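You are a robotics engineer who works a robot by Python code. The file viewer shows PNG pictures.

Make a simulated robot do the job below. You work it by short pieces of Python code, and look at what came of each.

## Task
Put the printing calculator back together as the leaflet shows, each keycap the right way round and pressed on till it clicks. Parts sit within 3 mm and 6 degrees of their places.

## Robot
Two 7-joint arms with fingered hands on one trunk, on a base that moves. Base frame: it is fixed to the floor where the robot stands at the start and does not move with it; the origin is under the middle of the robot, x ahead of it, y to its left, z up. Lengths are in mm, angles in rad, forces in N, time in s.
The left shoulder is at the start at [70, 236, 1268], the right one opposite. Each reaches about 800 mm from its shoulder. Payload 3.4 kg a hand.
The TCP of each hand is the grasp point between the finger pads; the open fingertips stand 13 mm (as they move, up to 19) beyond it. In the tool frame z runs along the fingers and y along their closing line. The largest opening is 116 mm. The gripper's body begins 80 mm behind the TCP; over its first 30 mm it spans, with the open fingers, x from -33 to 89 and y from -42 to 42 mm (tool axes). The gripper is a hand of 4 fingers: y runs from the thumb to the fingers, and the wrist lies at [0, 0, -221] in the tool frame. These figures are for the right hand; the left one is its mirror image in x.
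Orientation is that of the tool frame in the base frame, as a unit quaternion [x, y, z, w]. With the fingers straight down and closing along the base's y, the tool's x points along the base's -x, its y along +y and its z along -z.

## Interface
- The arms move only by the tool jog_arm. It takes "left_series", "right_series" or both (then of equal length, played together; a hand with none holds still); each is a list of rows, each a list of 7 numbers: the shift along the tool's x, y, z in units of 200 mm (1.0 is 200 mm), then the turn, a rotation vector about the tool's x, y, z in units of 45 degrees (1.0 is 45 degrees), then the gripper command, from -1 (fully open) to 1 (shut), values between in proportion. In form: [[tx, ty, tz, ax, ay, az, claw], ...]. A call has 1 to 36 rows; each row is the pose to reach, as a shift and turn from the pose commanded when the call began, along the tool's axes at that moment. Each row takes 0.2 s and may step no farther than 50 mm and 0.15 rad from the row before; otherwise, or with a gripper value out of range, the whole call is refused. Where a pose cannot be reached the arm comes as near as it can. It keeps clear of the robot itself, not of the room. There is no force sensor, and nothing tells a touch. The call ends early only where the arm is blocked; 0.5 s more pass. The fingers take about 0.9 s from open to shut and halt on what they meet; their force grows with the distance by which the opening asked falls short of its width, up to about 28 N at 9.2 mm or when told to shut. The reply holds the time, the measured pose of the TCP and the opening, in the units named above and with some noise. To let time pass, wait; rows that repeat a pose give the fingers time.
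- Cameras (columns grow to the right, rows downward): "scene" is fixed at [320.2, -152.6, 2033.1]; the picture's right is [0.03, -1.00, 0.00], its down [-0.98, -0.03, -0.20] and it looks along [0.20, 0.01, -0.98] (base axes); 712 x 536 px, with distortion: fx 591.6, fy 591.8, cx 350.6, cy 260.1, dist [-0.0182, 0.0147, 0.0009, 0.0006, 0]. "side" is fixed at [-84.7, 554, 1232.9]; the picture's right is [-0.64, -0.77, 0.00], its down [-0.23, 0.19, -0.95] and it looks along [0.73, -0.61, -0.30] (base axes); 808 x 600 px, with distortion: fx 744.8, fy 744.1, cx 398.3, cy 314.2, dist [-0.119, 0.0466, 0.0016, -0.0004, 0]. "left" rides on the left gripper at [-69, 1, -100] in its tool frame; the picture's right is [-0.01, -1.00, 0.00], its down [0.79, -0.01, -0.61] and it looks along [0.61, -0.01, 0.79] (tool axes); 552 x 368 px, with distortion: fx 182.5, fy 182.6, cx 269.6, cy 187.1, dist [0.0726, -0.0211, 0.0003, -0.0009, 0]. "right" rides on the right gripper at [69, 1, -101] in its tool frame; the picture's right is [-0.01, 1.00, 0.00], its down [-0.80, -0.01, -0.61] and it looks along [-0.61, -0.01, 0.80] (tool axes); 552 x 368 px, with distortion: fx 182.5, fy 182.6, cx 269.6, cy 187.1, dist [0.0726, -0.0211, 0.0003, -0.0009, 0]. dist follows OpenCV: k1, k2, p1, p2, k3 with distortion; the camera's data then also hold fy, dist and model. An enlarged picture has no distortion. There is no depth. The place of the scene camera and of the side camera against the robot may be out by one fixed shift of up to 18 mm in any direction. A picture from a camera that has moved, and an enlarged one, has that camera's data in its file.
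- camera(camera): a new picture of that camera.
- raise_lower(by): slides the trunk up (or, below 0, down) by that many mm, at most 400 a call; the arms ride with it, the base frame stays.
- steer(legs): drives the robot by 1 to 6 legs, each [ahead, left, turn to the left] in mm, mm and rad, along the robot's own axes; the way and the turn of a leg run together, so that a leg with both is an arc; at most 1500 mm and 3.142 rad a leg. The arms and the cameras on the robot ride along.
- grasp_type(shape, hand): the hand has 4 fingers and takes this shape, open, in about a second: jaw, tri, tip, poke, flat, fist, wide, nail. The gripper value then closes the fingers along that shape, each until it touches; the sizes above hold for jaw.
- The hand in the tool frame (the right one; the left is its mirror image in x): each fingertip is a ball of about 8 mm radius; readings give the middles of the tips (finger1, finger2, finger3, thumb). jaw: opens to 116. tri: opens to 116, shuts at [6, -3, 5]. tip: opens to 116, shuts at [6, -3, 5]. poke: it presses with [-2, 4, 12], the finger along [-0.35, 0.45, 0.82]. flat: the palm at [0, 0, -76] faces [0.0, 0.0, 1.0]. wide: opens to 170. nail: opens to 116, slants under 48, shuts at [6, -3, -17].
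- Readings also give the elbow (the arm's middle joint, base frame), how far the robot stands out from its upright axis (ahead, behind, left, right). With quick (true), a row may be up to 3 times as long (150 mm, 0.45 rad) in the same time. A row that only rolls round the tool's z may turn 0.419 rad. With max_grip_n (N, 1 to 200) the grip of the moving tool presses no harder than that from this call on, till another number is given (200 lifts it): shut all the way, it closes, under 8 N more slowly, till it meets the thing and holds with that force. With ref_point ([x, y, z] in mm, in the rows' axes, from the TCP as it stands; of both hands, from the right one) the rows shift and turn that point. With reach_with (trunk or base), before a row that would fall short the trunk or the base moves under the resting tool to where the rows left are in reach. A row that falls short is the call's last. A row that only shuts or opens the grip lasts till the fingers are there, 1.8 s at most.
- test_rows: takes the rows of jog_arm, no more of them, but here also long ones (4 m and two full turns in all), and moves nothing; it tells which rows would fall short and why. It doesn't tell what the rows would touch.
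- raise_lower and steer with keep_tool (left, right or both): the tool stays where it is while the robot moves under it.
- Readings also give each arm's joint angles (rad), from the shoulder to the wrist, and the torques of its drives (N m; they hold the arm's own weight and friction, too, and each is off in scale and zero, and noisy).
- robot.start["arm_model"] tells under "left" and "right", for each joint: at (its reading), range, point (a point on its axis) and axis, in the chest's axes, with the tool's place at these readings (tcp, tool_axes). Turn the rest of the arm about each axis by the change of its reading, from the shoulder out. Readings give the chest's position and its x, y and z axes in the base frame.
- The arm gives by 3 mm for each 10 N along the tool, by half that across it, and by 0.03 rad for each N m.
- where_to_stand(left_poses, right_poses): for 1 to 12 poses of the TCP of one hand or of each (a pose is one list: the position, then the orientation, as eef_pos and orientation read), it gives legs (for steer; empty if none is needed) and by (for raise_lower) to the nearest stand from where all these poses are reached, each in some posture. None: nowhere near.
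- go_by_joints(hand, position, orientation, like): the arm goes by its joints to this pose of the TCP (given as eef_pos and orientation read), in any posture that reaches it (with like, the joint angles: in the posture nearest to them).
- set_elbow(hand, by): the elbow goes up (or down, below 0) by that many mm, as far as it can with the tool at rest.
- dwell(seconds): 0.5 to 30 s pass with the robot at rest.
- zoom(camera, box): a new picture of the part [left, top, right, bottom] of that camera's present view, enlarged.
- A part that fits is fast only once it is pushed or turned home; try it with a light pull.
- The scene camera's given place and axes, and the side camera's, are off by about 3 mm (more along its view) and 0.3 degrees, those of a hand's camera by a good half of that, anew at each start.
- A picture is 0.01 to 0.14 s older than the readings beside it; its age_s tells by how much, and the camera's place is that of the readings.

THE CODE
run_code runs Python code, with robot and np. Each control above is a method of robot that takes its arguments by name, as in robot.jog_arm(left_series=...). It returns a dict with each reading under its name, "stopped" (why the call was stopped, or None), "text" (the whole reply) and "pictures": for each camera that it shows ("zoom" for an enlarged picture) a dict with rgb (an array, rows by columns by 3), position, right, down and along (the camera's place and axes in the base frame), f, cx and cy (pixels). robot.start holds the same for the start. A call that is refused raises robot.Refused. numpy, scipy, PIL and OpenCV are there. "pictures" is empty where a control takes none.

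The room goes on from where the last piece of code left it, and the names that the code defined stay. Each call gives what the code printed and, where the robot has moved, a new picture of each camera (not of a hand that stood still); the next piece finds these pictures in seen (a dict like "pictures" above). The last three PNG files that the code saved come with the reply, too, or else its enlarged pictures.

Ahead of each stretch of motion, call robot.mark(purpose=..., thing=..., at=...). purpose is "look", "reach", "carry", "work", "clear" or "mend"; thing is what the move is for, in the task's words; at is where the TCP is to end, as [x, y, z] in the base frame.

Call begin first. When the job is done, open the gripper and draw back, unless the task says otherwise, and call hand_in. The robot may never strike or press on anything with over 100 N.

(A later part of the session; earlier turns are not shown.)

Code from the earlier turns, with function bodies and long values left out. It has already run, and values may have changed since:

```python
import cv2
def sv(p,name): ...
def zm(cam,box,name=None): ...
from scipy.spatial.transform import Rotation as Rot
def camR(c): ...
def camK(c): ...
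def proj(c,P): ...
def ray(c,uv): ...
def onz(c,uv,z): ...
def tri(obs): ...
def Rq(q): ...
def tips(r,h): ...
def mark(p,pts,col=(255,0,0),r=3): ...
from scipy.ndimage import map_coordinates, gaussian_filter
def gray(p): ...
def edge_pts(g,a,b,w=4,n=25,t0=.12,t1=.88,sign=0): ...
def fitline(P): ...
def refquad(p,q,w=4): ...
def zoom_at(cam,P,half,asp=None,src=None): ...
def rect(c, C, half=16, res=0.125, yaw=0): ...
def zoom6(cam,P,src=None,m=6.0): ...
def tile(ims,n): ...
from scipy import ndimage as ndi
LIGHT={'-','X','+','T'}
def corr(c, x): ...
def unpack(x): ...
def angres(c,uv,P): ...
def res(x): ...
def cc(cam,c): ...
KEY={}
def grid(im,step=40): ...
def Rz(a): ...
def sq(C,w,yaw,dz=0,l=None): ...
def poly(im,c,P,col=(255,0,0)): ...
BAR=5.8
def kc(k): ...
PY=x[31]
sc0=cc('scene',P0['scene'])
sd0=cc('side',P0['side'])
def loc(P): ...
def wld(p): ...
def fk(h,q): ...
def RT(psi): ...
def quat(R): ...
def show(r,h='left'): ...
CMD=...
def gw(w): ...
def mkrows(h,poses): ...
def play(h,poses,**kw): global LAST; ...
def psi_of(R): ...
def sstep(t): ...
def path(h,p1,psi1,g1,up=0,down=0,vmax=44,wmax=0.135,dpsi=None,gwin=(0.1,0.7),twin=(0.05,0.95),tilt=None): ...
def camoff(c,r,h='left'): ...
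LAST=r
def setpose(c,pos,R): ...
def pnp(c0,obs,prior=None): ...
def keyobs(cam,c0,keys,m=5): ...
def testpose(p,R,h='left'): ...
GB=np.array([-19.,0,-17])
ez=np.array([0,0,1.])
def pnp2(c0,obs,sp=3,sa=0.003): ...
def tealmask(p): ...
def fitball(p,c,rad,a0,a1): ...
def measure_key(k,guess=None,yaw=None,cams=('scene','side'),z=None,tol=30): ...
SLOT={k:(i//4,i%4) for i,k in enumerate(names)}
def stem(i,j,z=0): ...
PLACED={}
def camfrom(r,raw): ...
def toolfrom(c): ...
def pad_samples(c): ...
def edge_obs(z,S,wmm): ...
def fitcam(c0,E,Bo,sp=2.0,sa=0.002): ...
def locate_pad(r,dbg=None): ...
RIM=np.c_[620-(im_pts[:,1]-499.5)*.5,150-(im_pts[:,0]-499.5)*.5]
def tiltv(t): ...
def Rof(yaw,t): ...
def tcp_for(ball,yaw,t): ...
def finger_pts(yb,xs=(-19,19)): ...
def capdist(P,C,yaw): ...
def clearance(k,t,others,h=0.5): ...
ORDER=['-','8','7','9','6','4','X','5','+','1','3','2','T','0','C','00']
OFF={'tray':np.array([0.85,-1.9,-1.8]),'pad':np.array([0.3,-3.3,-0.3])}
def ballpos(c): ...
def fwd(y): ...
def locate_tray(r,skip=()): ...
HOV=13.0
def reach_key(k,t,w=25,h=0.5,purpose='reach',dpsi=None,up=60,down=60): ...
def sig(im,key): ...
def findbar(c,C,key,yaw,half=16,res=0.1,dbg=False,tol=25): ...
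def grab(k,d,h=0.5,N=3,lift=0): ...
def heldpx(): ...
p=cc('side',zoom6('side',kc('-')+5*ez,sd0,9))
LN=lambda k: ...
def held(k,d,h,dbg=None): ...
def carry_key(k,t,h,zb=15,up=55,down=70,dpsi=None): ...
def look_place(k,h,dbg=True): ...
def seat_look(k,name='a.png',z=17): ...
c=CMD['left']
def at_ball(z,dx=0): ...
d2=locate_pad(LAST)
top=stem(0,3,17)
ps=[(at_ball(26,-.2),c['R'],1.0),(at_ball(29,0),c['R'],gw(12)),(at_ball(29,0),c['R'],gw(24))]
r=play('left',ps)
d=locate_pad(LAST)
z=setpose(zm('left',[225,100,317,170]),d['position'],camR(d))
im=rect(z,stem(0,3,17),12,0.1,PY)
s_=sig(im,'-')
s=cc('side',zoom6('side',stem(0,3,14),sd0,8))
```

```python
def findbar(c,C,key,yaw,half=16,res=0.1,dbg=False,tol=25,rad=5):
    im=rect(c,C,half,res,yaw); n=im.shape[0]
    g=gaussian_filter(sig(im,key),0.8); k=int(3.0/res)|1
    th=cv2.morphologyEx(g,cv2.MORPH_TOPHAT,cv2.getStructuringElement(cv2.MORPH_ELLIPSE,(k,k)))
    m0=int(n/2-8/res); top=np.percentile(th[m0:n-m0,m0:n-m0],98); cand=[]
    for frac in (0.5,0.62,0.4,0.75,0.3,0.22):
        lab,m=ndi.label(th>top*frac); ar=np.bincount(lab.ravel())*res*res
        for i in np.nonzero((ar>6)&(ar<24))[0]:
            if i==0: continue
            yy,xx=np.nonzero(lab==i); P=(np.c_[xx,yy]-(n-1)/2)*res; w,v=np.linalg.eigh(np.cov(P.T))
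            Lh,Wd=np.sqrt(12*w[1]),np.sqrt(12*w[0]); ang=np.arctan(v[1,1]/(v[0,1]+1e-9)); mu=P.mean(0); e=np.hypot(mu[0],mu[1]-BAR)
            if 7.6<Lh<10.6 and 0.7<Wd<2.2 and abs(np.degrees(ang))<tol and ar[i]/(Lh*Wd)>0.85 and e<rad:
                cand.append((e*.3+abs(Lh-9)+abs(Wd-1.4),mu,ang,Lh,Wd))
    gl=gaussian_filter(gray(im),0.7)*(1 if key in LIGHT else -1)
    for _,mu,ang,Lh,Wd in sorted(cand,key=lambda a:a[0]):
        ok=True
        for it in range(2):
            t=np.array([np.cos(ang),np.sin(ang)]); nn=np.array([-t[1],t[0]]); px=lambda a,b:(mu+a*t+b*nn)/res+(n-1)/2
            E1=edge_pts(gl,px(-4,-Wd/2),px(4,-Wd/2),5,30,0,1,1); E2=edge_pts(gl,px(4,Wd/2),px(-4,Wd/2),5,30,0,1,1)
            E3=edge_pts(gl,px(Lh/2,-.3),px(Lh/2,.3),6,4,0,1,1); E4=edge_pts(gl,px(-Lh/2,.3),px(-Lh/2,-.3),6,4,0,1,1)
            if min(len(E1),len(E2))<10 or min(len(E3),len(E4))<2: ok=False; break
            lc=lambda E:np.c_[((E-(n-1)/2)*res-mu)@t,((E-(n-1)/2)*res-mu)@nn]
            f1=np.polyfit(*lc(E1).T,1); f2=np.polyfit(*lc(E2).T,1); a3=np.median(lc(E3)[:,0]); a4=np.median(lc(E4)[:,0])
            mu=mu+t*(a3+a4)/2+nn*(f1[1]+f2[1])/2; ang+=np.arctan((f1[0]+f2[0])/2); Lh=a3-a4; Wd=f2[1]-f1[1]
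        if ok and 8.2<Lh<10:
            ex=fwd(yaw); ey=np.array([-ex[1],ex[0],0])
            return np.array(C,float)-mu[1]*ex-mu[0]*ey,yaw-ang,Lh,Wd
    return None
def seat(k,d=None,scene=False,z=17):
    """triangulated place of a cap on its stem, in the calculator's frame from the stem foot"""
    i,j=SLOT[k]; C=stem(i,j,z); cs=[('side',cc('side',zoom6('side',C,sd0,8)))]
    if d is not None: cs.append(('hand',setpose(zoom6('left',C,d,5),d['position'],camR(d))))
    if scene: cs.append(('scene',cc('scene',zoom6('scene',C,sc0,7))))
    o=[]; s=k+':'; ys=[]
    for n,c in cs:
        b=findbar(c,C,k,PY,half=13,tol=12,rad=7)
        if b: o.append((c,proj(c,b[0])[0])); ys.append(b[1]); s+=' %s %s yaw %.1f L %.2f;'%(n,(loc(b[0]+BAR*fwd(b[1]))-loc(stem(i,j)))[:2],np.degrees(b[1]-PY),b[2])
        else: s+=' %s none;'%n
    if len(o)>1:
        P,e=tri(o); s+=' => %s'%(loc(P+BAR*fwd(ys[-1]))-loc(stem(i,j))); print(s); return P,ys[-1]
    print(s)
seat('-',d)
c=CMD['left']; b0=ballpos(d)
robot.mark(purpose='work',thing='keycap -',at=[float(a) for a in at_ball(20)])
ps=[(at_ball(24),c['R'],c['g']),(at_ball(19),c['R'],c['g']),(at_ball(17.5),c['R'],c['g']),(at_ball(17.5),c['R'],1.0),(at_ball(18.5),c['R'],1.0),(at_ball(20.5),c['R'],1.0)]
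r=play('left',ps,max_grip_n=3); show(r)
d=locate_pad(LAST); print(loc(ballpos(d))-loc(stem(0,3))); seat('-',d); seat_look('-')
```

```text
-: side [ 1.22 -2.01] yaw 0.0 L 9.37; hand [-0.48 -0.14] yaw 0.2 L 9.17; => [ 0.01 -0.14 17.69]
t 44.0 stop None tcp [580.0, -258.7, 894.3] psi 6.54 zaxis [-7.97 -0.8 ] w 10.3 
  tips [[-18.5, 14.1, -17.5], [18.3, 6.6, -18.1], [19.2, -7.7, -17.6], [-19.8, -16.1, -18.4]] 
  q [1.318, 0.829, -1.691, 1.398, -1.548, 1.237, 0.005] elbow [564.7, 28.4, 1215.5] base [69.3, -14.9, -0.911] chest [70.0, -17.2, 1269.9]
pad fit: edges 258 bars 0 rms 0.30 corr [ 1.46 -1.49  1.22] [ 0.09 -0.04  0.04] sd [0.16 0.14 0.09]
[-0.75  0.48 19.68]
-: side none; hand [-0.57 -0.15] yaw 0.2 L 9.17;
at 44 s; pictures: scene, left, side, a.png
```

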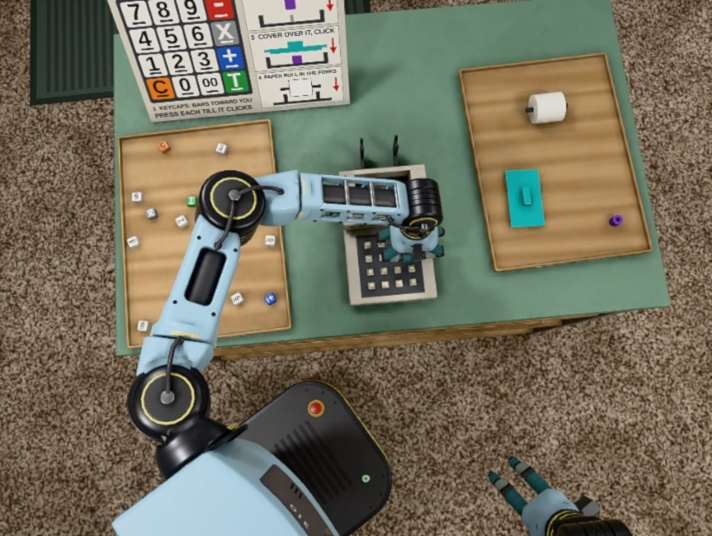

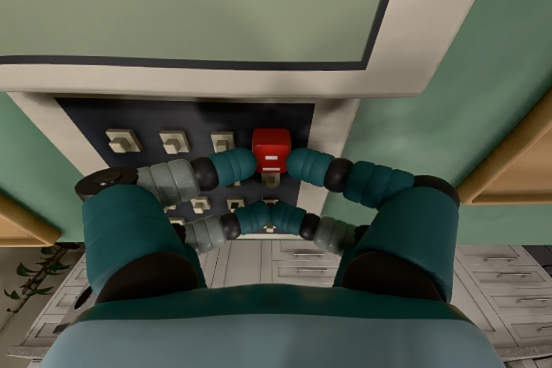

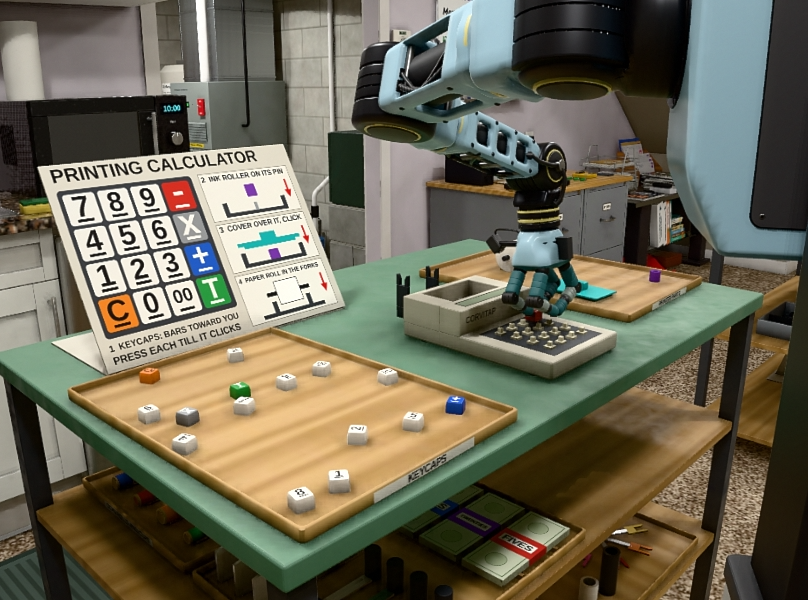

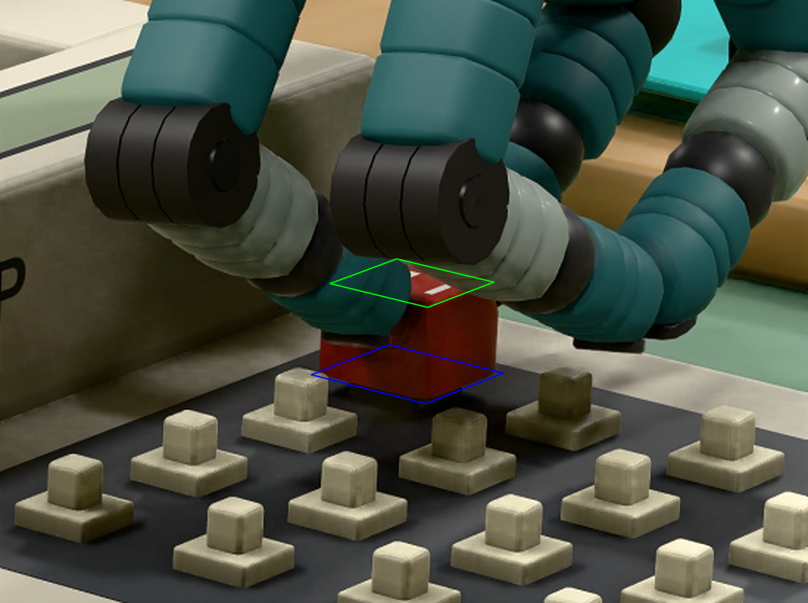

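```python
TOPZ=17.7
PLACED['-']=dict(bar=stem(0,3,TOPZ)+Rz(PY)@np.array([-BAR,-0.14,0]),yaw=PY)
C8=np.array([415,262,874.])
s1=cc('scene',zm('scene',[110,290,190,355])); s2=cc('side',zm('side',[230,450,380,560]))
sv(np.hstack([grid(rect(s1,C8,45,.15)),grid(rect(s2,C8,45,.15))]),'a.png'); sv(s2,'b.png')
```

```text
at 44 s; pictures: a.png, b.png
```

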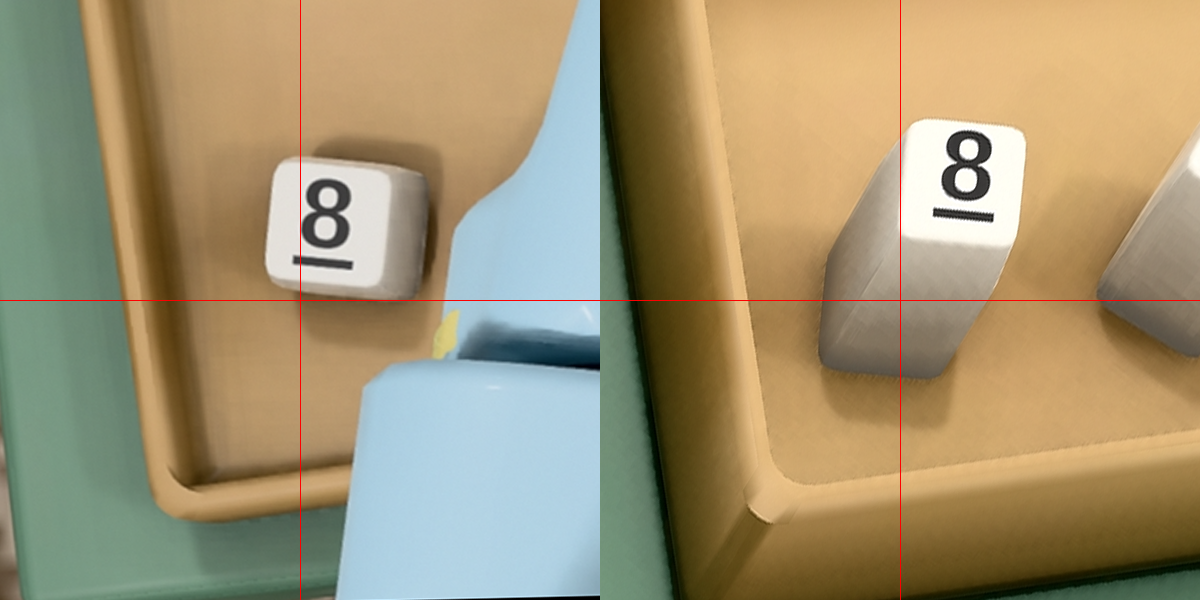

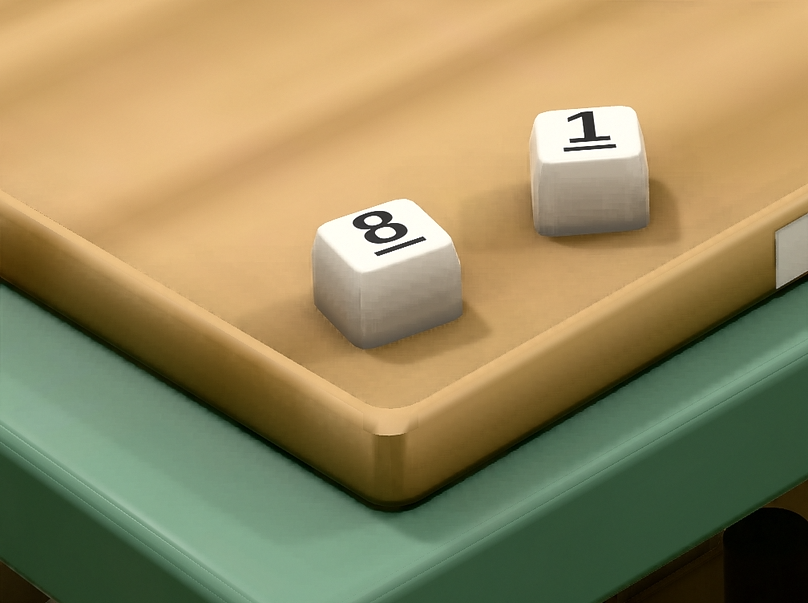

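```python
def clearance(k,t,others,h=0.5,yb=19.5,yaw=None):
    y=KEY[k]['yaw'] if yaw is None else yaw; R=Rof(y,t); p=tcp_for(kc(k)+ez*h,y,t)
    F=np.r_[finger_pts(yb),finger_pts(13,(19,)),finger_pts(6,(19,))]; P=p+F[:,:3]@R.T; res={}
    for o in others:
        if o!=k: res[o]=(capdist(P,kc(o),KEY[o]['yaw'])-F[:,3]).min()
    dm=99
    for i in range(4):
        a,b=RIM[i],RIM[(i+1)%4]; tt=(b-a)/np.linalg.norm(b-a); dl=np.abs((P[:,:2]-a)@np.array([-tt[1],tt[0]]))
        dm=min(dm,(np.hypot(np.maximum(dl-2,0),np.maximum(P[:,2]-874.3,0))-F[:,3]).min())
    res['rim']=dm; m=min(res,key=res.get); return m,round(float(res[m]),1)
for n,k in enumerate(ORDER):
    if k in('8','6','1','4'): print(k,[(t,clearance(k,t,ORDER[n:],1.0,19)) for t in(8,10,13,16)])
OFF['tray']=np.array([0.6,-1.2,-0.3]); OFF['pad']=np.array([2.4,-2.6,-0.6])
def reach_key(k,t,w=23,h=0.5,purpose='reach',dpsi=None,up=60,down=60,pre=()):
    y=KEY[k]['yaw']; tgt=tcp_for(kc(k)+ez*(h+HOV),y,t)-OFF['tray']
    robot.mark(purpose=purpose,thing='keycap '+k,at=[float(a) for a in tgt-HOV*ez])
    ps=path('left',tgt,y,gw(w),up=up,down=down,tilt=tiltv(t),twin=(0.1,0.9),dpsi=dpsi)
    tx=robot.test_rows(left_series=mkrows('left',ps))['text'].split('\n')[0]
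    assert tx.startswith('every'),tx
    r=play('left',ps); show(r)
    d=locate_tray(r); p,R=toolfrom(d); e=(ballpos(d)-kc(k))@Rz(y)
    print('offset',p-CMD['left']['p'],'ball rel key',e,'yaw err %.2f'%np.degrees(psi_of(R)-y))
    return d
def letgo(k,w=23,rise=1.5):
    c=CMD['left']; robot.mark(purpose='clear',thing='keycap '+k,at=[float(a) for a in c['p']+ez*20])
    return play('left',[(c['p'],c['R'],gw(w))])
letgo('-')
d=reach_key('8',10,w=22,h=1.0)
p=cc('side',zoom6('side',kc('8')+10*ez,sd0,6)); sv(p,'a.png')
sv(zm('left',[150,80,390,240]),'b.png')
```

```text
8 [(8, ('rim', 1.0)), (10, ('1', 1.3)), (13, ('1', 1.1)), (16, ('1', 0.9))]
6 [(8, ('X', -1.6)), (10, ('X', -0.3)), (13, ('X', 0.6)), (16, ('X', 1.8))]
4 [(8, ('rim', 4.5)), (10, ('rim', 4.5)), (13, ('rim', 4.4)), (16, ('rim', 4.3))]
1 [(8, ('rim', 1.0)), (10, ('rim', 2.3)), (13, ('rim', 4.2)), (16, ('rim', 6.1))]
Traceback (most recent call last):
  File "code43", line 29, in <module>
    d=reach_key('8',10,w=22,h=1.0)
  File "code43", line 20, in reach_key
    assert tx.startswith('every'),tx
           ~~~~~~~~~~~~~^^^^^^^^^
AssertionError: left hand would fall short: row 11 (row 11: joint 4 at its end (1 is at the shoulder); short by 11.0 mm and 0.0 rad; another posture of the arm reaches the last pose; with reach_with the robot looks for a place from which the rows are in reach)
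at 45 s; pictures: scene, left, side
```

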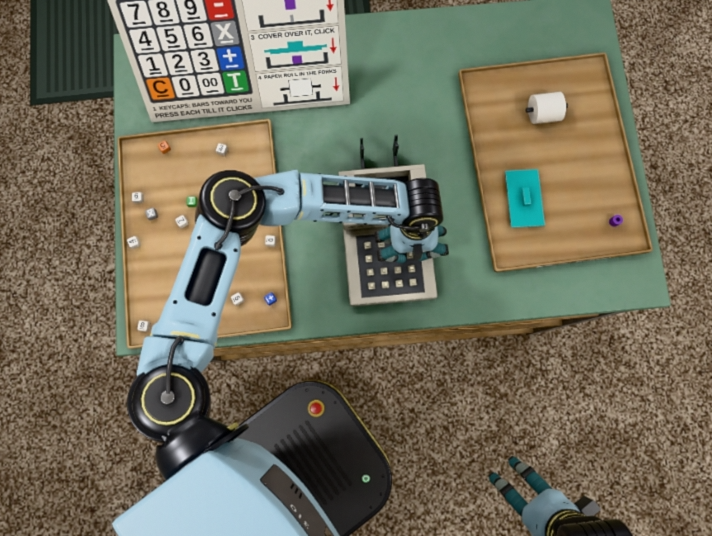

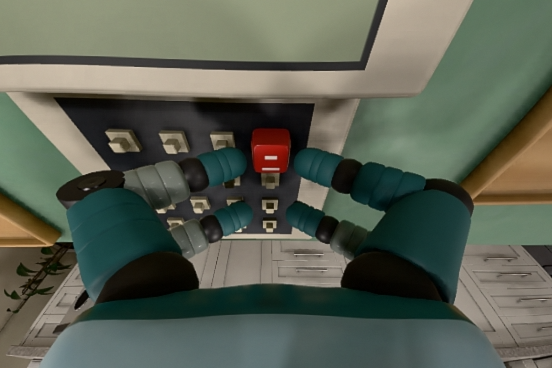

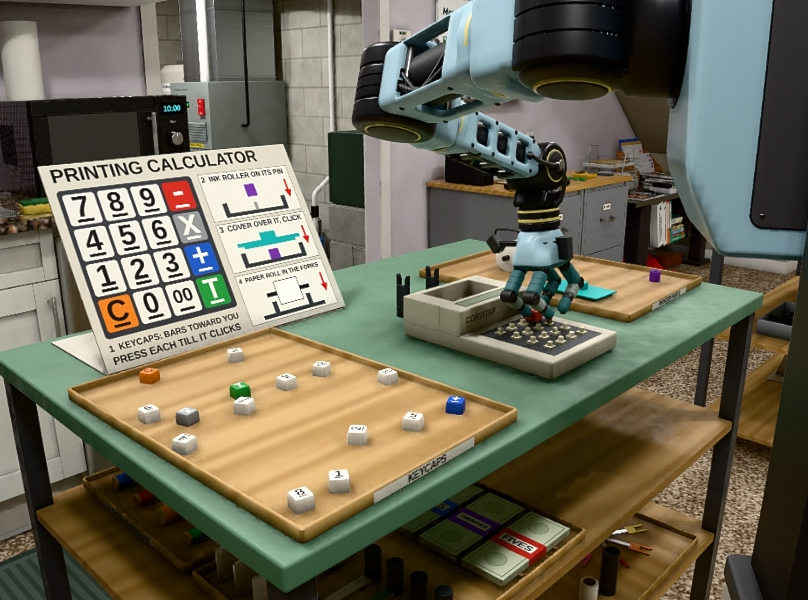

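```python
from math import comb
def shoulder(h='left'):
    r=LAST; return np.array(r['chest position'])+np.array([66.5,236.1 if h=='left' else -236.1,0.3])@np.array(r['chest axes'])
def path(h,p1,psi1,g1,up=0,down=0,vmax=44,wmax=0.135,dpsi=None,gwin=(0.1,0.7),twin=(0.05,0.95),tilt=None,bulge=None):
    """one flowing arc: leaves upward (up), arrives from above (down); turns and sets the grip on the way"""
    c=CMD[h]; p0=c['p']; p1=np.array(p1,float); ps0=psi_of(c['R'])
    if dpsi is None: dpsi=(psi1-ps0+np.pi)%(2*np.pi)-np.pi
    E0=Rot.from_matrix(RT(ps0).T@c['R']).as_rotvec(); E1=np.zeros(3) if tilt is None else np.array(tilt)
    t=np.linspace(0,1,801)[:,None]
    if up or down:
        B=[p0,p0+ez*up*.6,p0+ez*up,p1+ez*down,p1+ez*down*.6,p1]
        P=sum(comb(5,i)*(1-t)**(5-i)*t**i*B[i] for i in range(6))
    else: P=p0+(p1-p0)*t
    S=shoulder(h); dd=(p1-p0)*[1,1,0]
    if np.linalg.norm(dd)>60:
        nb=np.array([-dd[1],dd[0],0]); nb/=np.linalg.norm(nb); nb*=np.sign(nb@((p0+p1)/2-S))
        fr=((P-p0)@dd/(dd@dd))[:,None]; wb=4*fr*(1-fr)
        dist=lambda Q:np.linalg.norm(Q+[0,0,221]-S,axis=1)
        need=min(228,dist(P)[[0,-1]].min()-22)
        if bulge is None:
            for bulge in range(0,140,10):
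                if dist(P+wb*nb*bulge).min()>=need: break
        P=P+wb*nb*bulge
    s=np.r_[0,np.cumsum(np.linalg.norm(np.diff(P,axis=0),axis=1))]; u=s/s[-1] if s[-1]>1e-6 else t[:,0]
    f=np.clip((u-twin[0])/(twin[1]-twin[0]),0,1)
    ang=np.hypot(dpsi,np.linalg.norm(E1-E0))
    cost=np.r_[0,np.cumsum(np.maximum(np.diff(s)/vmax,np.diff(f)*ang/wmax))]+t[:,0]*1e-6
    ramp=min(2.5,np.sqrt(cost[-1])*1.2); n=max(2,int(np.ceil(cost[-1]+ramp)))
    tt=np.linspace(0,n,400); v=np.minimum(1,np.minimum(tt,n-tt)/max(ramp,1e-3)); Sx=np.r_[0,np.cumsum((v[1:]+v[:-1])/2)]; Sx*=cost[-1]/Sx[-1]
    out=[]; ar=np.arange(len(cost))
    for i in range(1,n+1):
        j=np.interp(np.interp(i,tt,Sx),cost,ar)
        pi=np.array([np.interp(j,ar,P[:,a]) for a in range(3)]); fi=np.interp(j,ar,f); ui=np.interp(j,ar,u)
        gi=c['g']+(g1-c['g'])*np.clip((ui-gwin[0])/(gwin[1]-gwin[0]),0,1)
        out.append((pi,RT(ps0+dpsi*fi)@Rot.from_rotvec(E0+(E1-E0)*fi).as_matrix(),float(gi)))
    return out
def path_clear(ps,held=False):
    """least height of fingers (and a held cap) over the calculator along the rows"""
    worst=(99,None); seq=[(CMD['left']['p'],CMD['left']['R'],CMD['left']['g'])]+list(ps)
    for n,((pa,Ra,ga),(pb,Rb,gb)) in enumerate(zip(seq[:-1],seq[1:])):
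        for s in(.25,.5,.75,1):
            p=pa+(pb-pa)*s+OFF['pad']; R=Ra if s<.5 else Rb
            F=finger_pts(16 if held else 8+29*(1-gb)); P=p+F[:,:3]@R.T; rad=F[:,3]
            if held: P=np.r_[P,sq(p+R@GB,20,psi_of(R),-15)]; rad=np.r_[rad,np.zeros(4)]
            L=loc(P); q=np.c_[np.maximum(np.abs(L[:,0]-131)-56,0),np.maximum(np.abs(L[:,1])-85,0),np.maximum(L[:,2]-35.2,0)]
            m=(np.linalg.norm(q,axis=1)-rad).min()
            if m<worst[0]: worst=(round(float(m),1),n)
    return worst
k='8'; ps=path('left',tcp_for(kc(k)+ez*14,KEY[k]['yaw'],10)-OFF['tray'],KEY[k]['yaw'],gw(22),up=60,down=50,tilt=tiltv(10))
print(np.array([p[0] for p in ps]),path_clear(ps)); print(robot.test_rows(left_series=mkrows('left',ps))['text'])
```

```text
[[ 578.84 -257.43  902.03]
 [ 577.9  -238.71  918.46]
 [ 574.72 -198.6   927.04]
 [ 569.53 -155.7   930.87]
 [ 562.43 -112.93  932.58]
 [ 553.41  -70.49  933.04]
 [ 542.44  -28.51  932.59]
 [ 529.55   12.91  931.38]
 [ 514.76   53.65  929.47]
 [ 498.11   93.64  926.86]
 [ 479.68  132.77  923.44]
 [ 459.54  170.95  918.96]
 [ 437.87  208.02  912.76]
 [ 416.25  241.71  903.12]
 [ 404.61  258.74  888.49]
 [ 403.99  259.63  879.93]] (21.8, 0)
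every row is in reach
left fingertips at the last pose, as now bent (base frame): [[429.0, 276.0, 894.0], [392.0, 278.0, 901.0], [388.0, 241.0, 900.0], [425.0, 236.0, 894.0]]
at 45 s; pictures: scene, side
```

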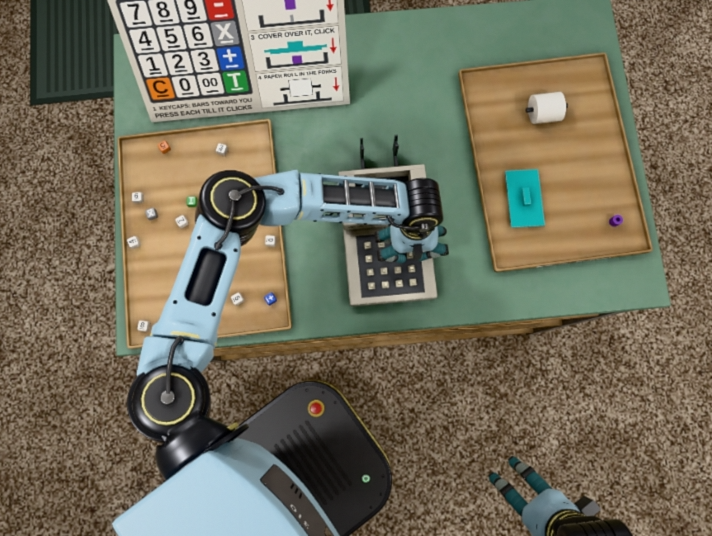

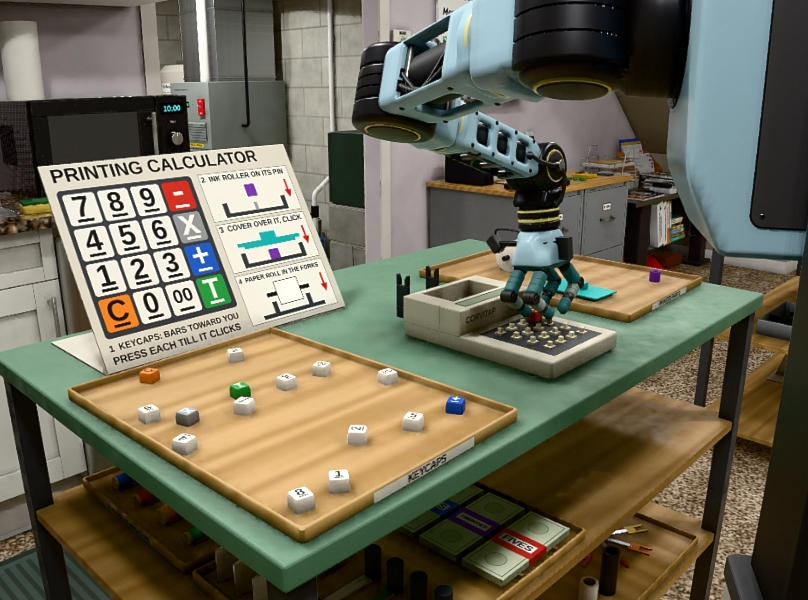

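```python
def path(h,p1,psi1,g1,up=0,down=0,vmax=44,wmax=0.135,dpsi=None,gwin=(0.1,0.7),twin=(0.05,0.95),tilt=None,bulge=None,v0=14,v1=10):
    """one flowing arc: leaves upward (up), arrives from above (down); turns and sets the grip on the way"""
    c=CMD[h]; p0=c['p']; p1=np.array(p1,float); ps0=psi_of(c['R'])
    if dpsi is None: dpsi=(psi1-ps0+np.pi)%(2*np.pi)-np.pi
    E0=Rot.from_matrix(RT(ps0).T@c['R']).as_rotvec(); E1=np.zeros(3) if tilt is None else np.array(tilt)
    t=np.linspace(0,1,801)[:,None]
    if up or down:
        v0=min(v0,up*.5); v1=min(v1,down*.5); a=p0+ez*v0; b=p1+ez*v1
        B=[a,a+ez*(up-v0)*.7,p0+ez*up,p1+ez*down,b+ez*(down-v1)*.7,b]
        P=sum(comb(5,i)*(1-t)**(5-i)*t**i*B[i] for i in range(6))
        P=np.r_[np.linspace(p0,a,30)[:-1],P,np.linspace(b,p1,30)[1:]]
    else: P=p0+(p1-p0)*t
    S=shoulder(h); dd=(p1-p0)*[1,1,0]
    if np.linalg.norm(dd)>60:
        nb=np.array([-dd[1],dd[0],0]); nb/=np.linalg.norm(nb); nb*=np.sign(nb@((p0+p1)/2-S))
        fr=((P-p0)@dd/(dd@dd))[:,None]; wb=4*fr*(1-fr)
        dist=lambda Q:np.linalg.norm(Q+[0,0,221]-S,axis=1)
        need=min(226,dist(P)[[0,-1]].min()-28)
        if bulge is None:
            for bulge in range(0,140,10):
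                if dist(P+wb*nb*bulge).min()>=need: break
        P=P+wb*nb*bulge
    s=np.r_[0,np.cumsum(np.linalg.norm(np.diff(P,axis=0),axis=1))]; tl=np.linspace(0,1,len(P)); u=s/s[-1] if s[-1]>1e-6 else tl
    f=np.clip((u-twin[0])/(twin[1]-twin[0]),0,1)
    ang=np.hypot(dpsi,np.linalg.norm(E1-E0))
    cost=np.r_[0,np.cumsum(np.maximum(np.diff(s)/vmax,np.diff(f)*ang/wmax))]+tl*1e-6
    ramp=min(3.0,np.sqrt(cost[-1])*1.2); n=max(2,int(np.ceil(cost[-1]+ramp)))
    tt=np.linspace(0,n,400); v=np.minimum(1,np.minimum(tt,n-tt)/max(ramp,1e-3)); Sx=np.r_[0,np.cumsum((v[1:]+v[:-1])/2)]; Sx*=cost[-1]/Sx[-1]
    out=[]; ar=np.arange(len(cost))
    for i in range(1,n+1):
        j=np.interp(np.interp(i,tt,Sx),cost,ar)
        pi=np.array([np.interp(j,ar,P[:,a]) for a in range(3)]); fi=np.interp(j,ar,f); ui=np.interp(j,ar,u)
        gi=c['g']+(g1-c['g'])*np.clip((ui-gwin[0])/(gwin[1]-gwin[0]),0,1)
        out.append((pi,RT(ps0+dpsi*fi)@Rot.from_rotvec(E0+(E1-E0)*fi).as_matrix(),float(gi)))
    return out
def checked(ps,h='left',held=False):
    tx=robot.test_rows(**{h+'_series':mkrows(h,ps)})['text'].split('\n')[0]
    assert tx.startswith('every'),tx
    cl=path_clear(ps,held); assert cl[0]>8,cl
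    return ps
def reach_key(k,t,w=23,h=0.5,purpose='reach',dpsi=None,up=60,down=55,bulge=None):
    y=KEY[k]['yaw']; tgt=tcp_for(kc(k)+ez*(h+HOV),y,t)-OFF['tray']
    ps=checked(path('left',tgt,y,gw(w),up=up,down=down,tilt=tiltv(t),twin=(0.1,0.9),dpsi=dpsi,bulge=bulge))
    robot.mark(purpose=purpose,thing='keycap '+k,at=[float(a) for a in tgt-HOV*ez])
    r=play('left',ps); show(r)
    d=locate_tray(r); p,R=toolfrom(d); e=(ballpos(d)-kc(k))@Rz(y)
    print('offset',p-CMD['left']['p'],'ball rel key',e,'yaw err %.2f'%np.degrees(psi_of(R)-y))
    return d
d=reach_key('8',10,w=22,h=1.0)
p=cc('side',zoom6('side',kc('8')+10*ez,sd0,6)); sv(p,'a.png')
sv(zm('left',[150,80,390,240]),'b.png')
P_,y_=seat('-',None,True)
```

```text
t 49.6 stop None tcp [405.0, 255.9, 880.0] psi -5.63 zaxis [-10.01   0.84] w 23.5 
  tips [[-18.9, 19.2, -17.0], [19.0, 19.2, -17.8], [18.4, -19.2, -18.5], [-18.9, -19.7, -18.0]] 
  q [0.691, 2.351, -2.149, 2.307, -1.733, 0.401, -0.965] elbow [387.9, 304.3, 1396.1] base [69.3, -14.9, -0.911] chest [68.5, -15.0, 1269.8]
tray fit [('8', 8.99, 0.0), ('1', 8.97, 0.1)] rms 0.25 corr [-1.26  0.2  -0.33] [ 0.01 -0.02  0.04]
offset [ 1.24 -2.46  0.43] ball rel key [ 0.78 -1.19 14.69] yaw err -0.10
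-: side [ 1.22 -2.  ] yaw 0.1 L 9.45; scene [ 0.08 -0.29] yaw 0.2 L 9.26; => [ 0.   -0.13 17.71]
at 50 s; pictures: scene, left, side, a.png, b.png
```

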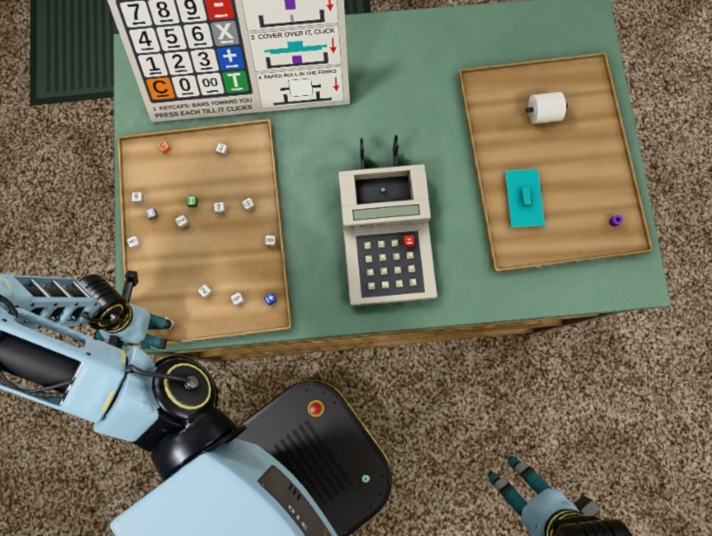

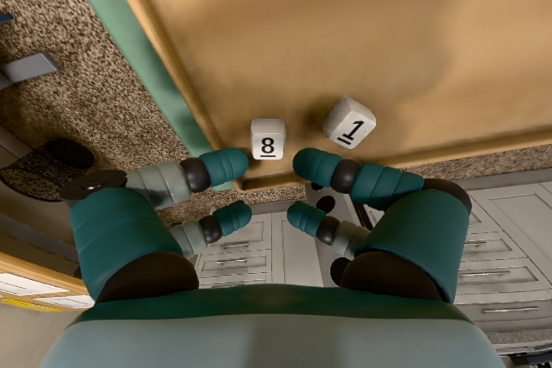

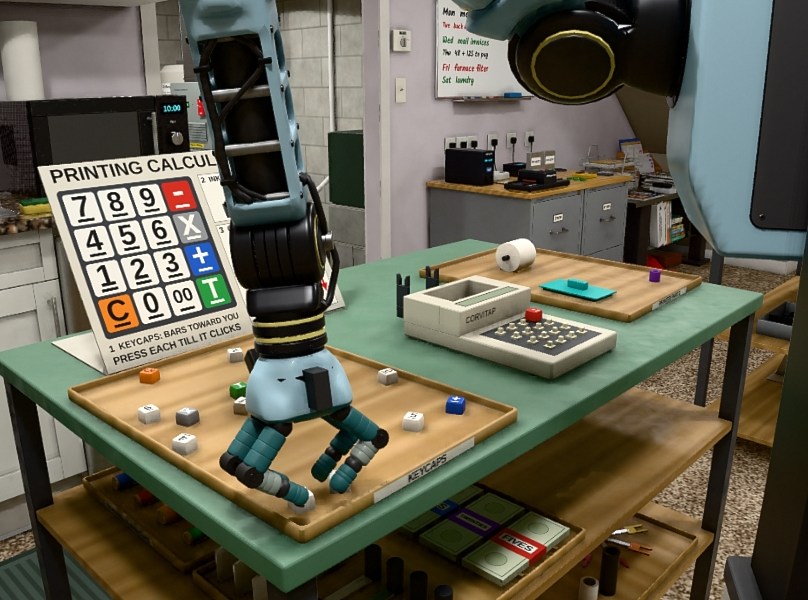

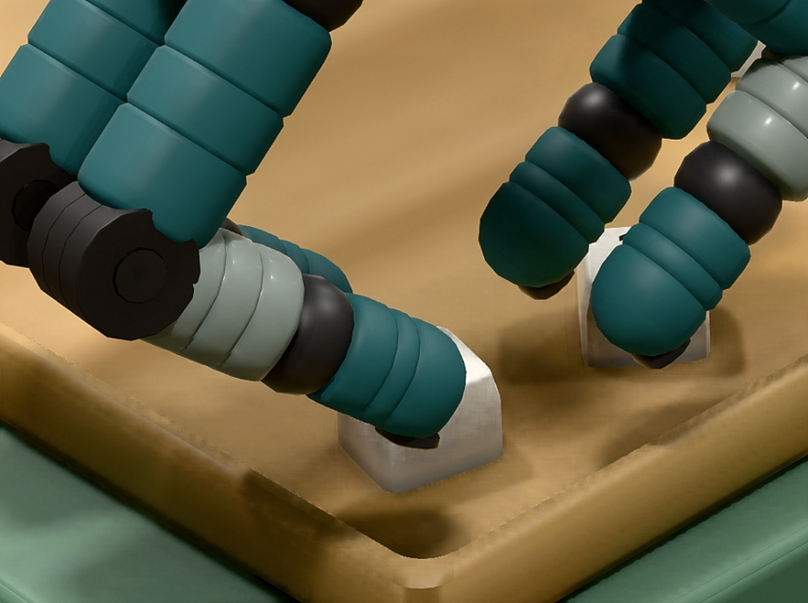

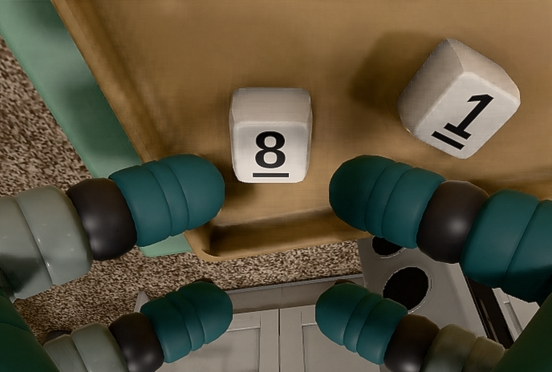

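```python
def grab(k,d,h=1.0,N=3):
    c=CMD['left']; dl=kc(k)+ez*h-ballpos(d); tgt=c['p']+dl
    ps=[(c['p']+dl*[1,1,.25],c['R'],c['g']),(c['p']+dl*[1,1,.75],c['R'],c['g']),(tgt,c['R'],c['g']),(tgt,c['R'],1.0)]
    r=play('left',ps,max_grip_n=N); T=np.array(r['left_fingertips']); gap=T[0,1]-T[3,1]
    print('grab: gap %.1f'%gap,T[[0,3]].ravel(),r['stopped'])
    assert 28<gap<36.5
    d2=locate_tray(r,skip=(k,)) if False else None
    return r
def carry_key(k,t,h,zb=16,up=70,down=70,dpsi=None,bulge=None):
    i,j=SLOT[k]; tgt=tcp_for(stem(i,j,zb+14+h),PY,t)-OFF['pad']
    ps=checked(path('left',tgt,PY,1.0,up=up,down=down,tilt=tiltv(t),twin=(0.08,0.85),dpsi=dpsi,v0=20,v1=12,bulge=bulge),held=True)
    robot.mark(purpose='carry',thing='keycap '+k,at=[float(a) for a in tcp_for(stem(i,j,20+h),PY,t)])
    r=play('left',ps); show(r); return r
grab('8',d,1.0)
r=carry_key('8',10,1.0)
d,H=look_place('8',1.0)
```

```text
grab: gap 34.3 [-19.3  16.9 -17.1 -19.1 -17.4 -17.9] None
t 55.7 stop None tcp [573.8, -205.7, 902.6] psi 6.46 zaxis [-10.    -1.25] w 9.6 
  tips [[-18.9, 15.0, -17.4], [18.7, 6.2, -18.3], [19.3, -7.1, -18.4], [-19.2, -15.2, -18.0]] 
  q [0.763, 0.951, -0.942, 1.611, -1.831, 1.518, -0.03] elbow [545.0, 97.5, 1147.7] base [69.3, -14.9, -0.913] chest [71.1, -16.1, 1268.8]
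pad fit: edges 275 bars 0 rms 0.30 corr [ 1.65  0.64 -0.54] [-0.   -0.02  0.02] sd [0.18 0.15 0.07]
offset [ 1.6  -3.23 -1.5 ]
held: L 9.034 (height hint +0.52) top rel balls [ 0.59  0.02 -1.  ] yaw rel hand -0.25
cap top rel stem foot [-0.25 -0.47 29.05] yaw err -0.21
at 56 s; pictures: scene, left, side, b.png, a.png
```

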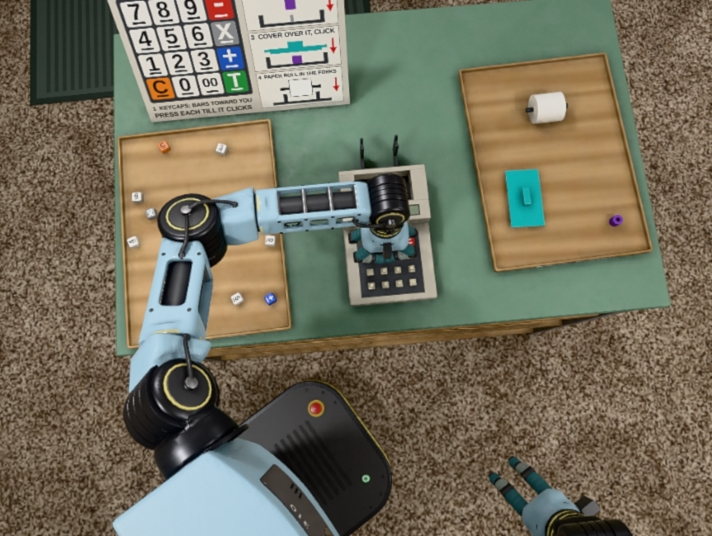

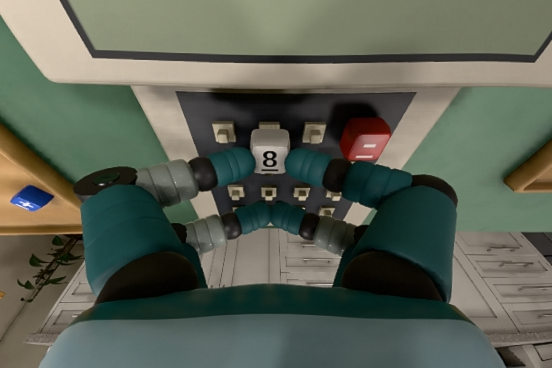

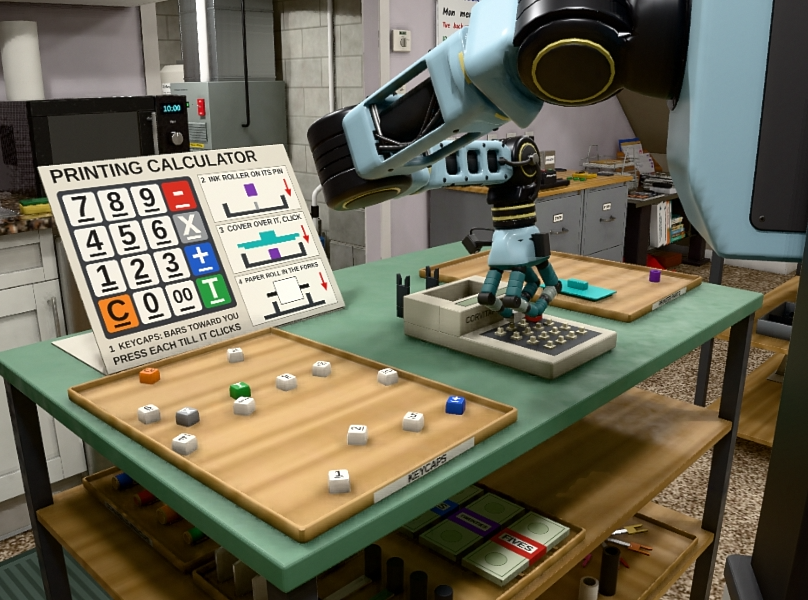

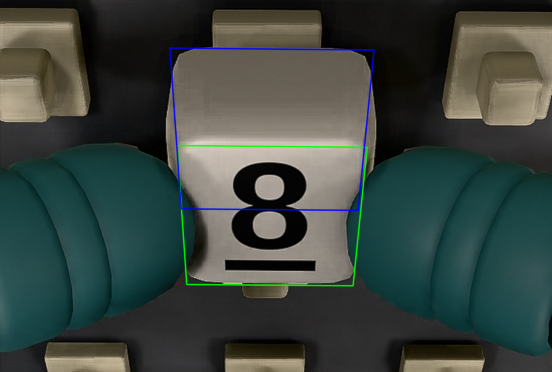

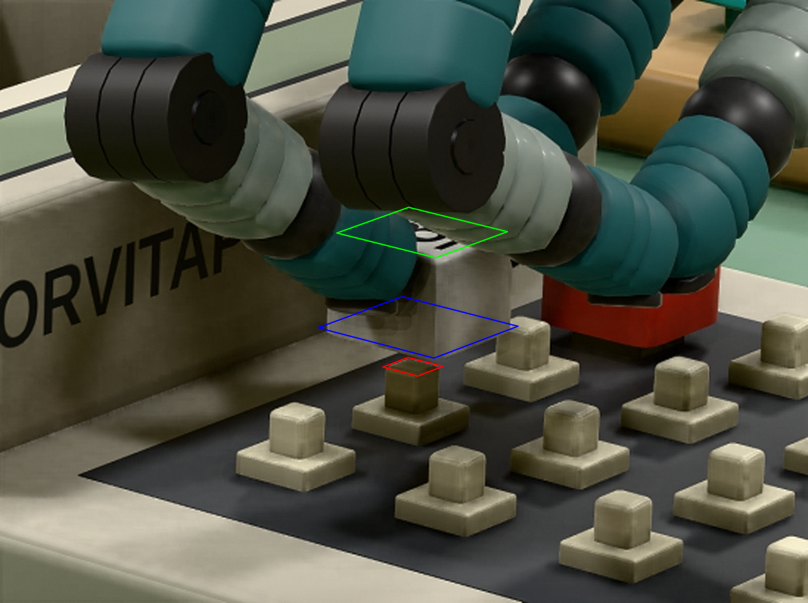

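```python
def lower_on(k,H,ztop,bias=(0,0)):
    i,j=SLOT[k]; c=CMD['left']; top,y,dz=H
    dz=np.clip(dz,-1,1)*0.4
    top=top+ez*dz+fwd(PY)*dz*0.8
    dl=stem(i,j,ztop)+Rz(PY)@np.array([bias[0],bias[1],0])-top
    ye=np.clip(PY-y,-.05,.05)*(0.6 if abs(PY-y)>np.radians(1) else 0); R=Rz(ye)@c['R']; dl=dl+c['R']@GB-R@GB
    ps=[(c['p']+dl*[1,1,f],R,1.0) for f in(.2,.55,.85,1)]
    return play('left',ps)
def press_held(k,H,ztop=12.5,N=10):
    i,j=SLOT[k]; c=CMD['left']; z0=loc(H[0])[2]
    robot.mark(purpose='work',thing='keycap '+k,at=[float(a) for a in c['p']+ez*(ztop-z0)])
    ps=[(c['p']+ez*(z-z0),c['R'],1.0) for z in(18,15,ztop,ztop)]
    return play('left',ps,max_grip_n=N)
r=lower_on('8',H,21); d,H=look_place('8',0.7,dbg=False)
e=loc(H[0])-loc(stem(0,1)); assert np.abs(e[:2]).max()<1.0
r=press_held('8',H); show(r); print(r['left_joint torques'])
d,H2=look_place('8',0.7)
```

```text
pad fit: edges 262 bars 0 rms 0.28 corr [0.72 0.34 0.07] [-0.01  0.01  0.1 ] sd [0.17 0.13 0.07]
offset [ 2.1  -2.6  -1.47]
held: L 8.999 (height hint +0.24) top rel balls [ 0.81 -0.11 -0.7 ] yaw rel hand -1.22
cap top rel stem foot [ 0.62  0.42 21.13] yaw err -1.24
t 57.7 stop None tcp [574.4, -206.0, 888.8] psi 6.44 zaxis [-9.88 -1.13] w 9.0 
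  tips [[-19.8, 14.2, -17.8], [19.3, 5.3, -19.2], [19.0, -5.7, -18.4], [-18.7, -13.4, -19.1]] 
  q [0.747, 0.935, -0.956, 1.581, -1.848, 1.489, -0.045] elbow [543.3, 92.7, 1147.8] base [69.3, -14.9, -0.911] chest [69.2, -16.6, 1268.6]
[9.56, 1.71, 6.82, 2.33, -0.16, 0.05, -0.01]
pad fit: edges 214 bars 0 rms 0.37 corr [ 0.74 -1.19 -0.83] [-0.09 -0.01  0.04] sd [0.17 0.14 0.07]
offset [ 3.36 -3.    0.57]
held: L 9.095 (height hint +1.00) top rel balls [ 0.   -0.06 -0.7 ] yaw rel hand 0.01
cap top rel stem foot [ 1.02 -0.08 14.55] yaw err 0.02
at 58 s; pictures: scene, left, side, b.png, a.png
```

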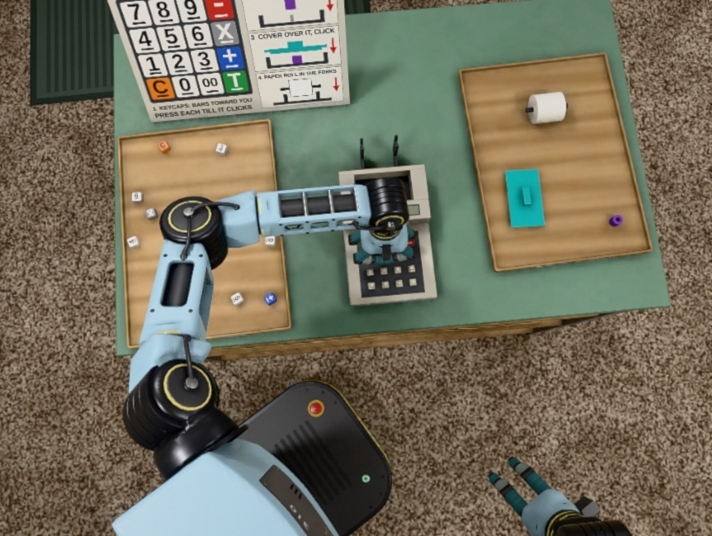

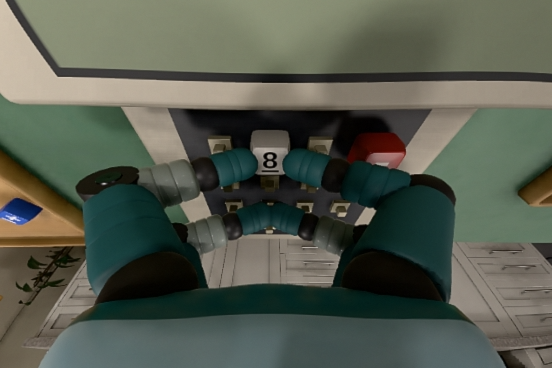

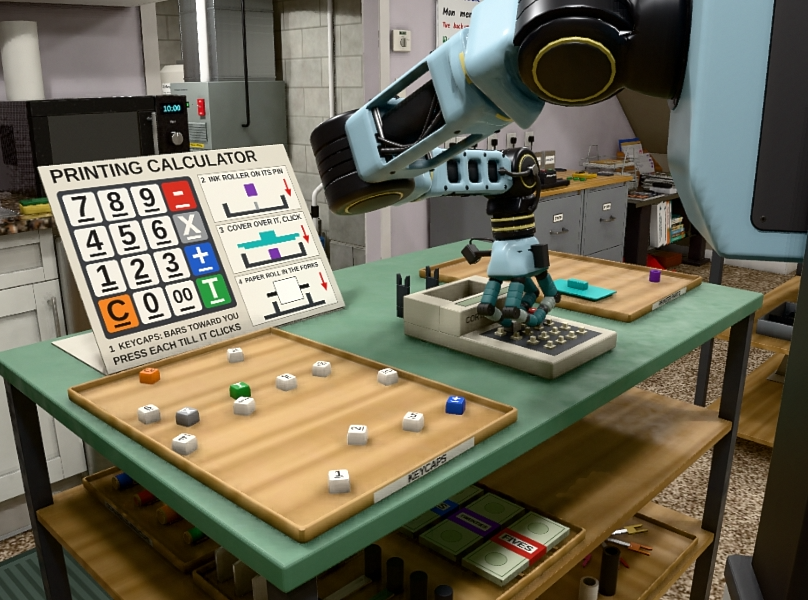

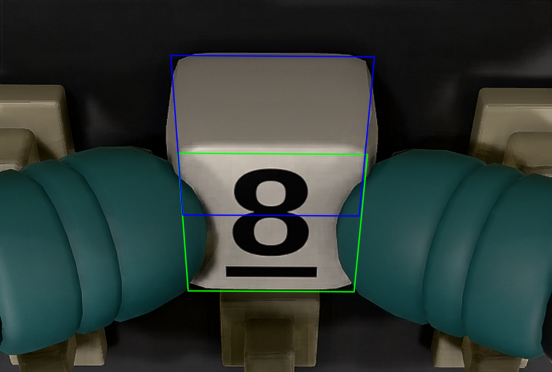

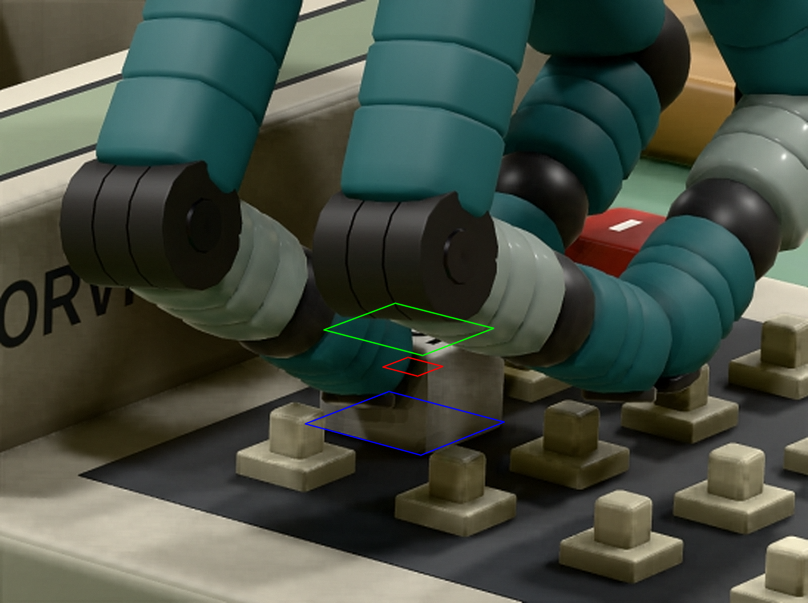

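```python
def locate_pad(r,dbg=None,skip=()):
    raw=robot.camera(camera='left')['pictures']['left']; c0=camfrom(r,raw)
    c0=setpose(c0,c0['position']+PADB,camR(c0))
    boxes=[[20,10,220,190],[176,10,376,190],[332,10,532,190],[170,130,370,270]]
    Zs=[zm('left',b) for b in boxes]; d=c0; Bo=[]; us=[]
    for k,v in PLACED.items():
        uu=proj(c0,v['bar'])[0]
        if k not in skip and 15<uu[0]<537 and 12<uu[1]<200 and (v['bar']-c0['position'])@c0['along']>30:
            z=setpose(zoom6('left',v['bar'],c0,4),c0['position'],camR(c0))
            b=findbar(z,v['bar']+BAR*fwd(v['yaw']),k,v['yaw'],half=12,tol=5)
            if b and np.linalg.norm(b[0]-v['bar'])<4 and abs(b[2]-LN(k))<.3: Bo.append((z,proj(z,b[0])[0],v['bar'])); us.append(k)
    if Bo: d,s=fitcam(c0,[],Bo)
    for w in((1.0,.5) if len(Bo)>1 else (2.5,1.2,.5)):
        S=pad_samples(d); E=[]
        for z in Zs: E+=edge_obs(setpose(z,d['position'],camR(d)),S,w)
        d,s=fitcam(c0,E,Bo)
    sd=np.sqrt(np.diag(np.linalg.inv(s.jac.T@s.jac)))
    print('pad fit: edges',len(E),'bars',us,'rms %.2f'%np.sqrt(np.mean(s.fun**2)),'corr',s.x[:3],np.degrees(s.x[3:]),'sd',sd[:3])
    if dbg:
        ims=[]
        for z in Zs:
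            z2=setpose(z,d['position'],camR(d)); P=[o[2] for o in E if o[0]['rgb'] is z['rgb']]
            im=mark(z2,proj(z2,P),r=1) if P else z2['rgb']; ims.append(cv2.resize(im,(552,372)))
        sv(tile(ims,2),dbg)
    return d
PADB=np.array([0.3,-1.4,0])
c=CMD['left']
r=play('left',[(c['p']+ez*4,c['R'],1.0),(c['p']+ez*6.5,c['R'],1.0),(c['p']+ez*8.5,c['R'],1.0)],max_grip_n=3); show(r)
d=locate_pad(LAST,'c.png'); print('ball',loc(ballpos(d))-loc(stem(0,1))); seat('8',d); seat_look('8',z=17.7)
```

```text
t 58.8 stop None tcp [574.6, -206.3, 896.1] psi 6.46 zaxis [-10.    -1.25] w 7.1 
  tips [[-19.4, 12.4, -18.6], [19.2, 5.7, -18.2], [19.1, -6.5, -18.3], [-19.3, -13.0, -17.8]] 
  q [0.756, 0.944, -0.949, 1.597, -1.84, 1.503, -0.038] elbow [545.8, 92.5, 1149.0] base [69.3, -14.8, -0.911] chest [70.2, -16.6, 1268.6]
pad fit: edges 269 bars [] rms 0.27 corr [-0.87  0.08 -0.34] [0.03 0.01 0.02] sd [0.16 0.13 0.07]
ball [ 0.27 -0.16 22.97]
8: side [-0.01 -0.15] yaw 0.1 L 9.10; hand [-0.12 -0.08] yaw 0.0 L 9.06; => [-0.08 -0.08 17.06]
at 59 s; pictures: scene, left, side, c.png, a.png
```

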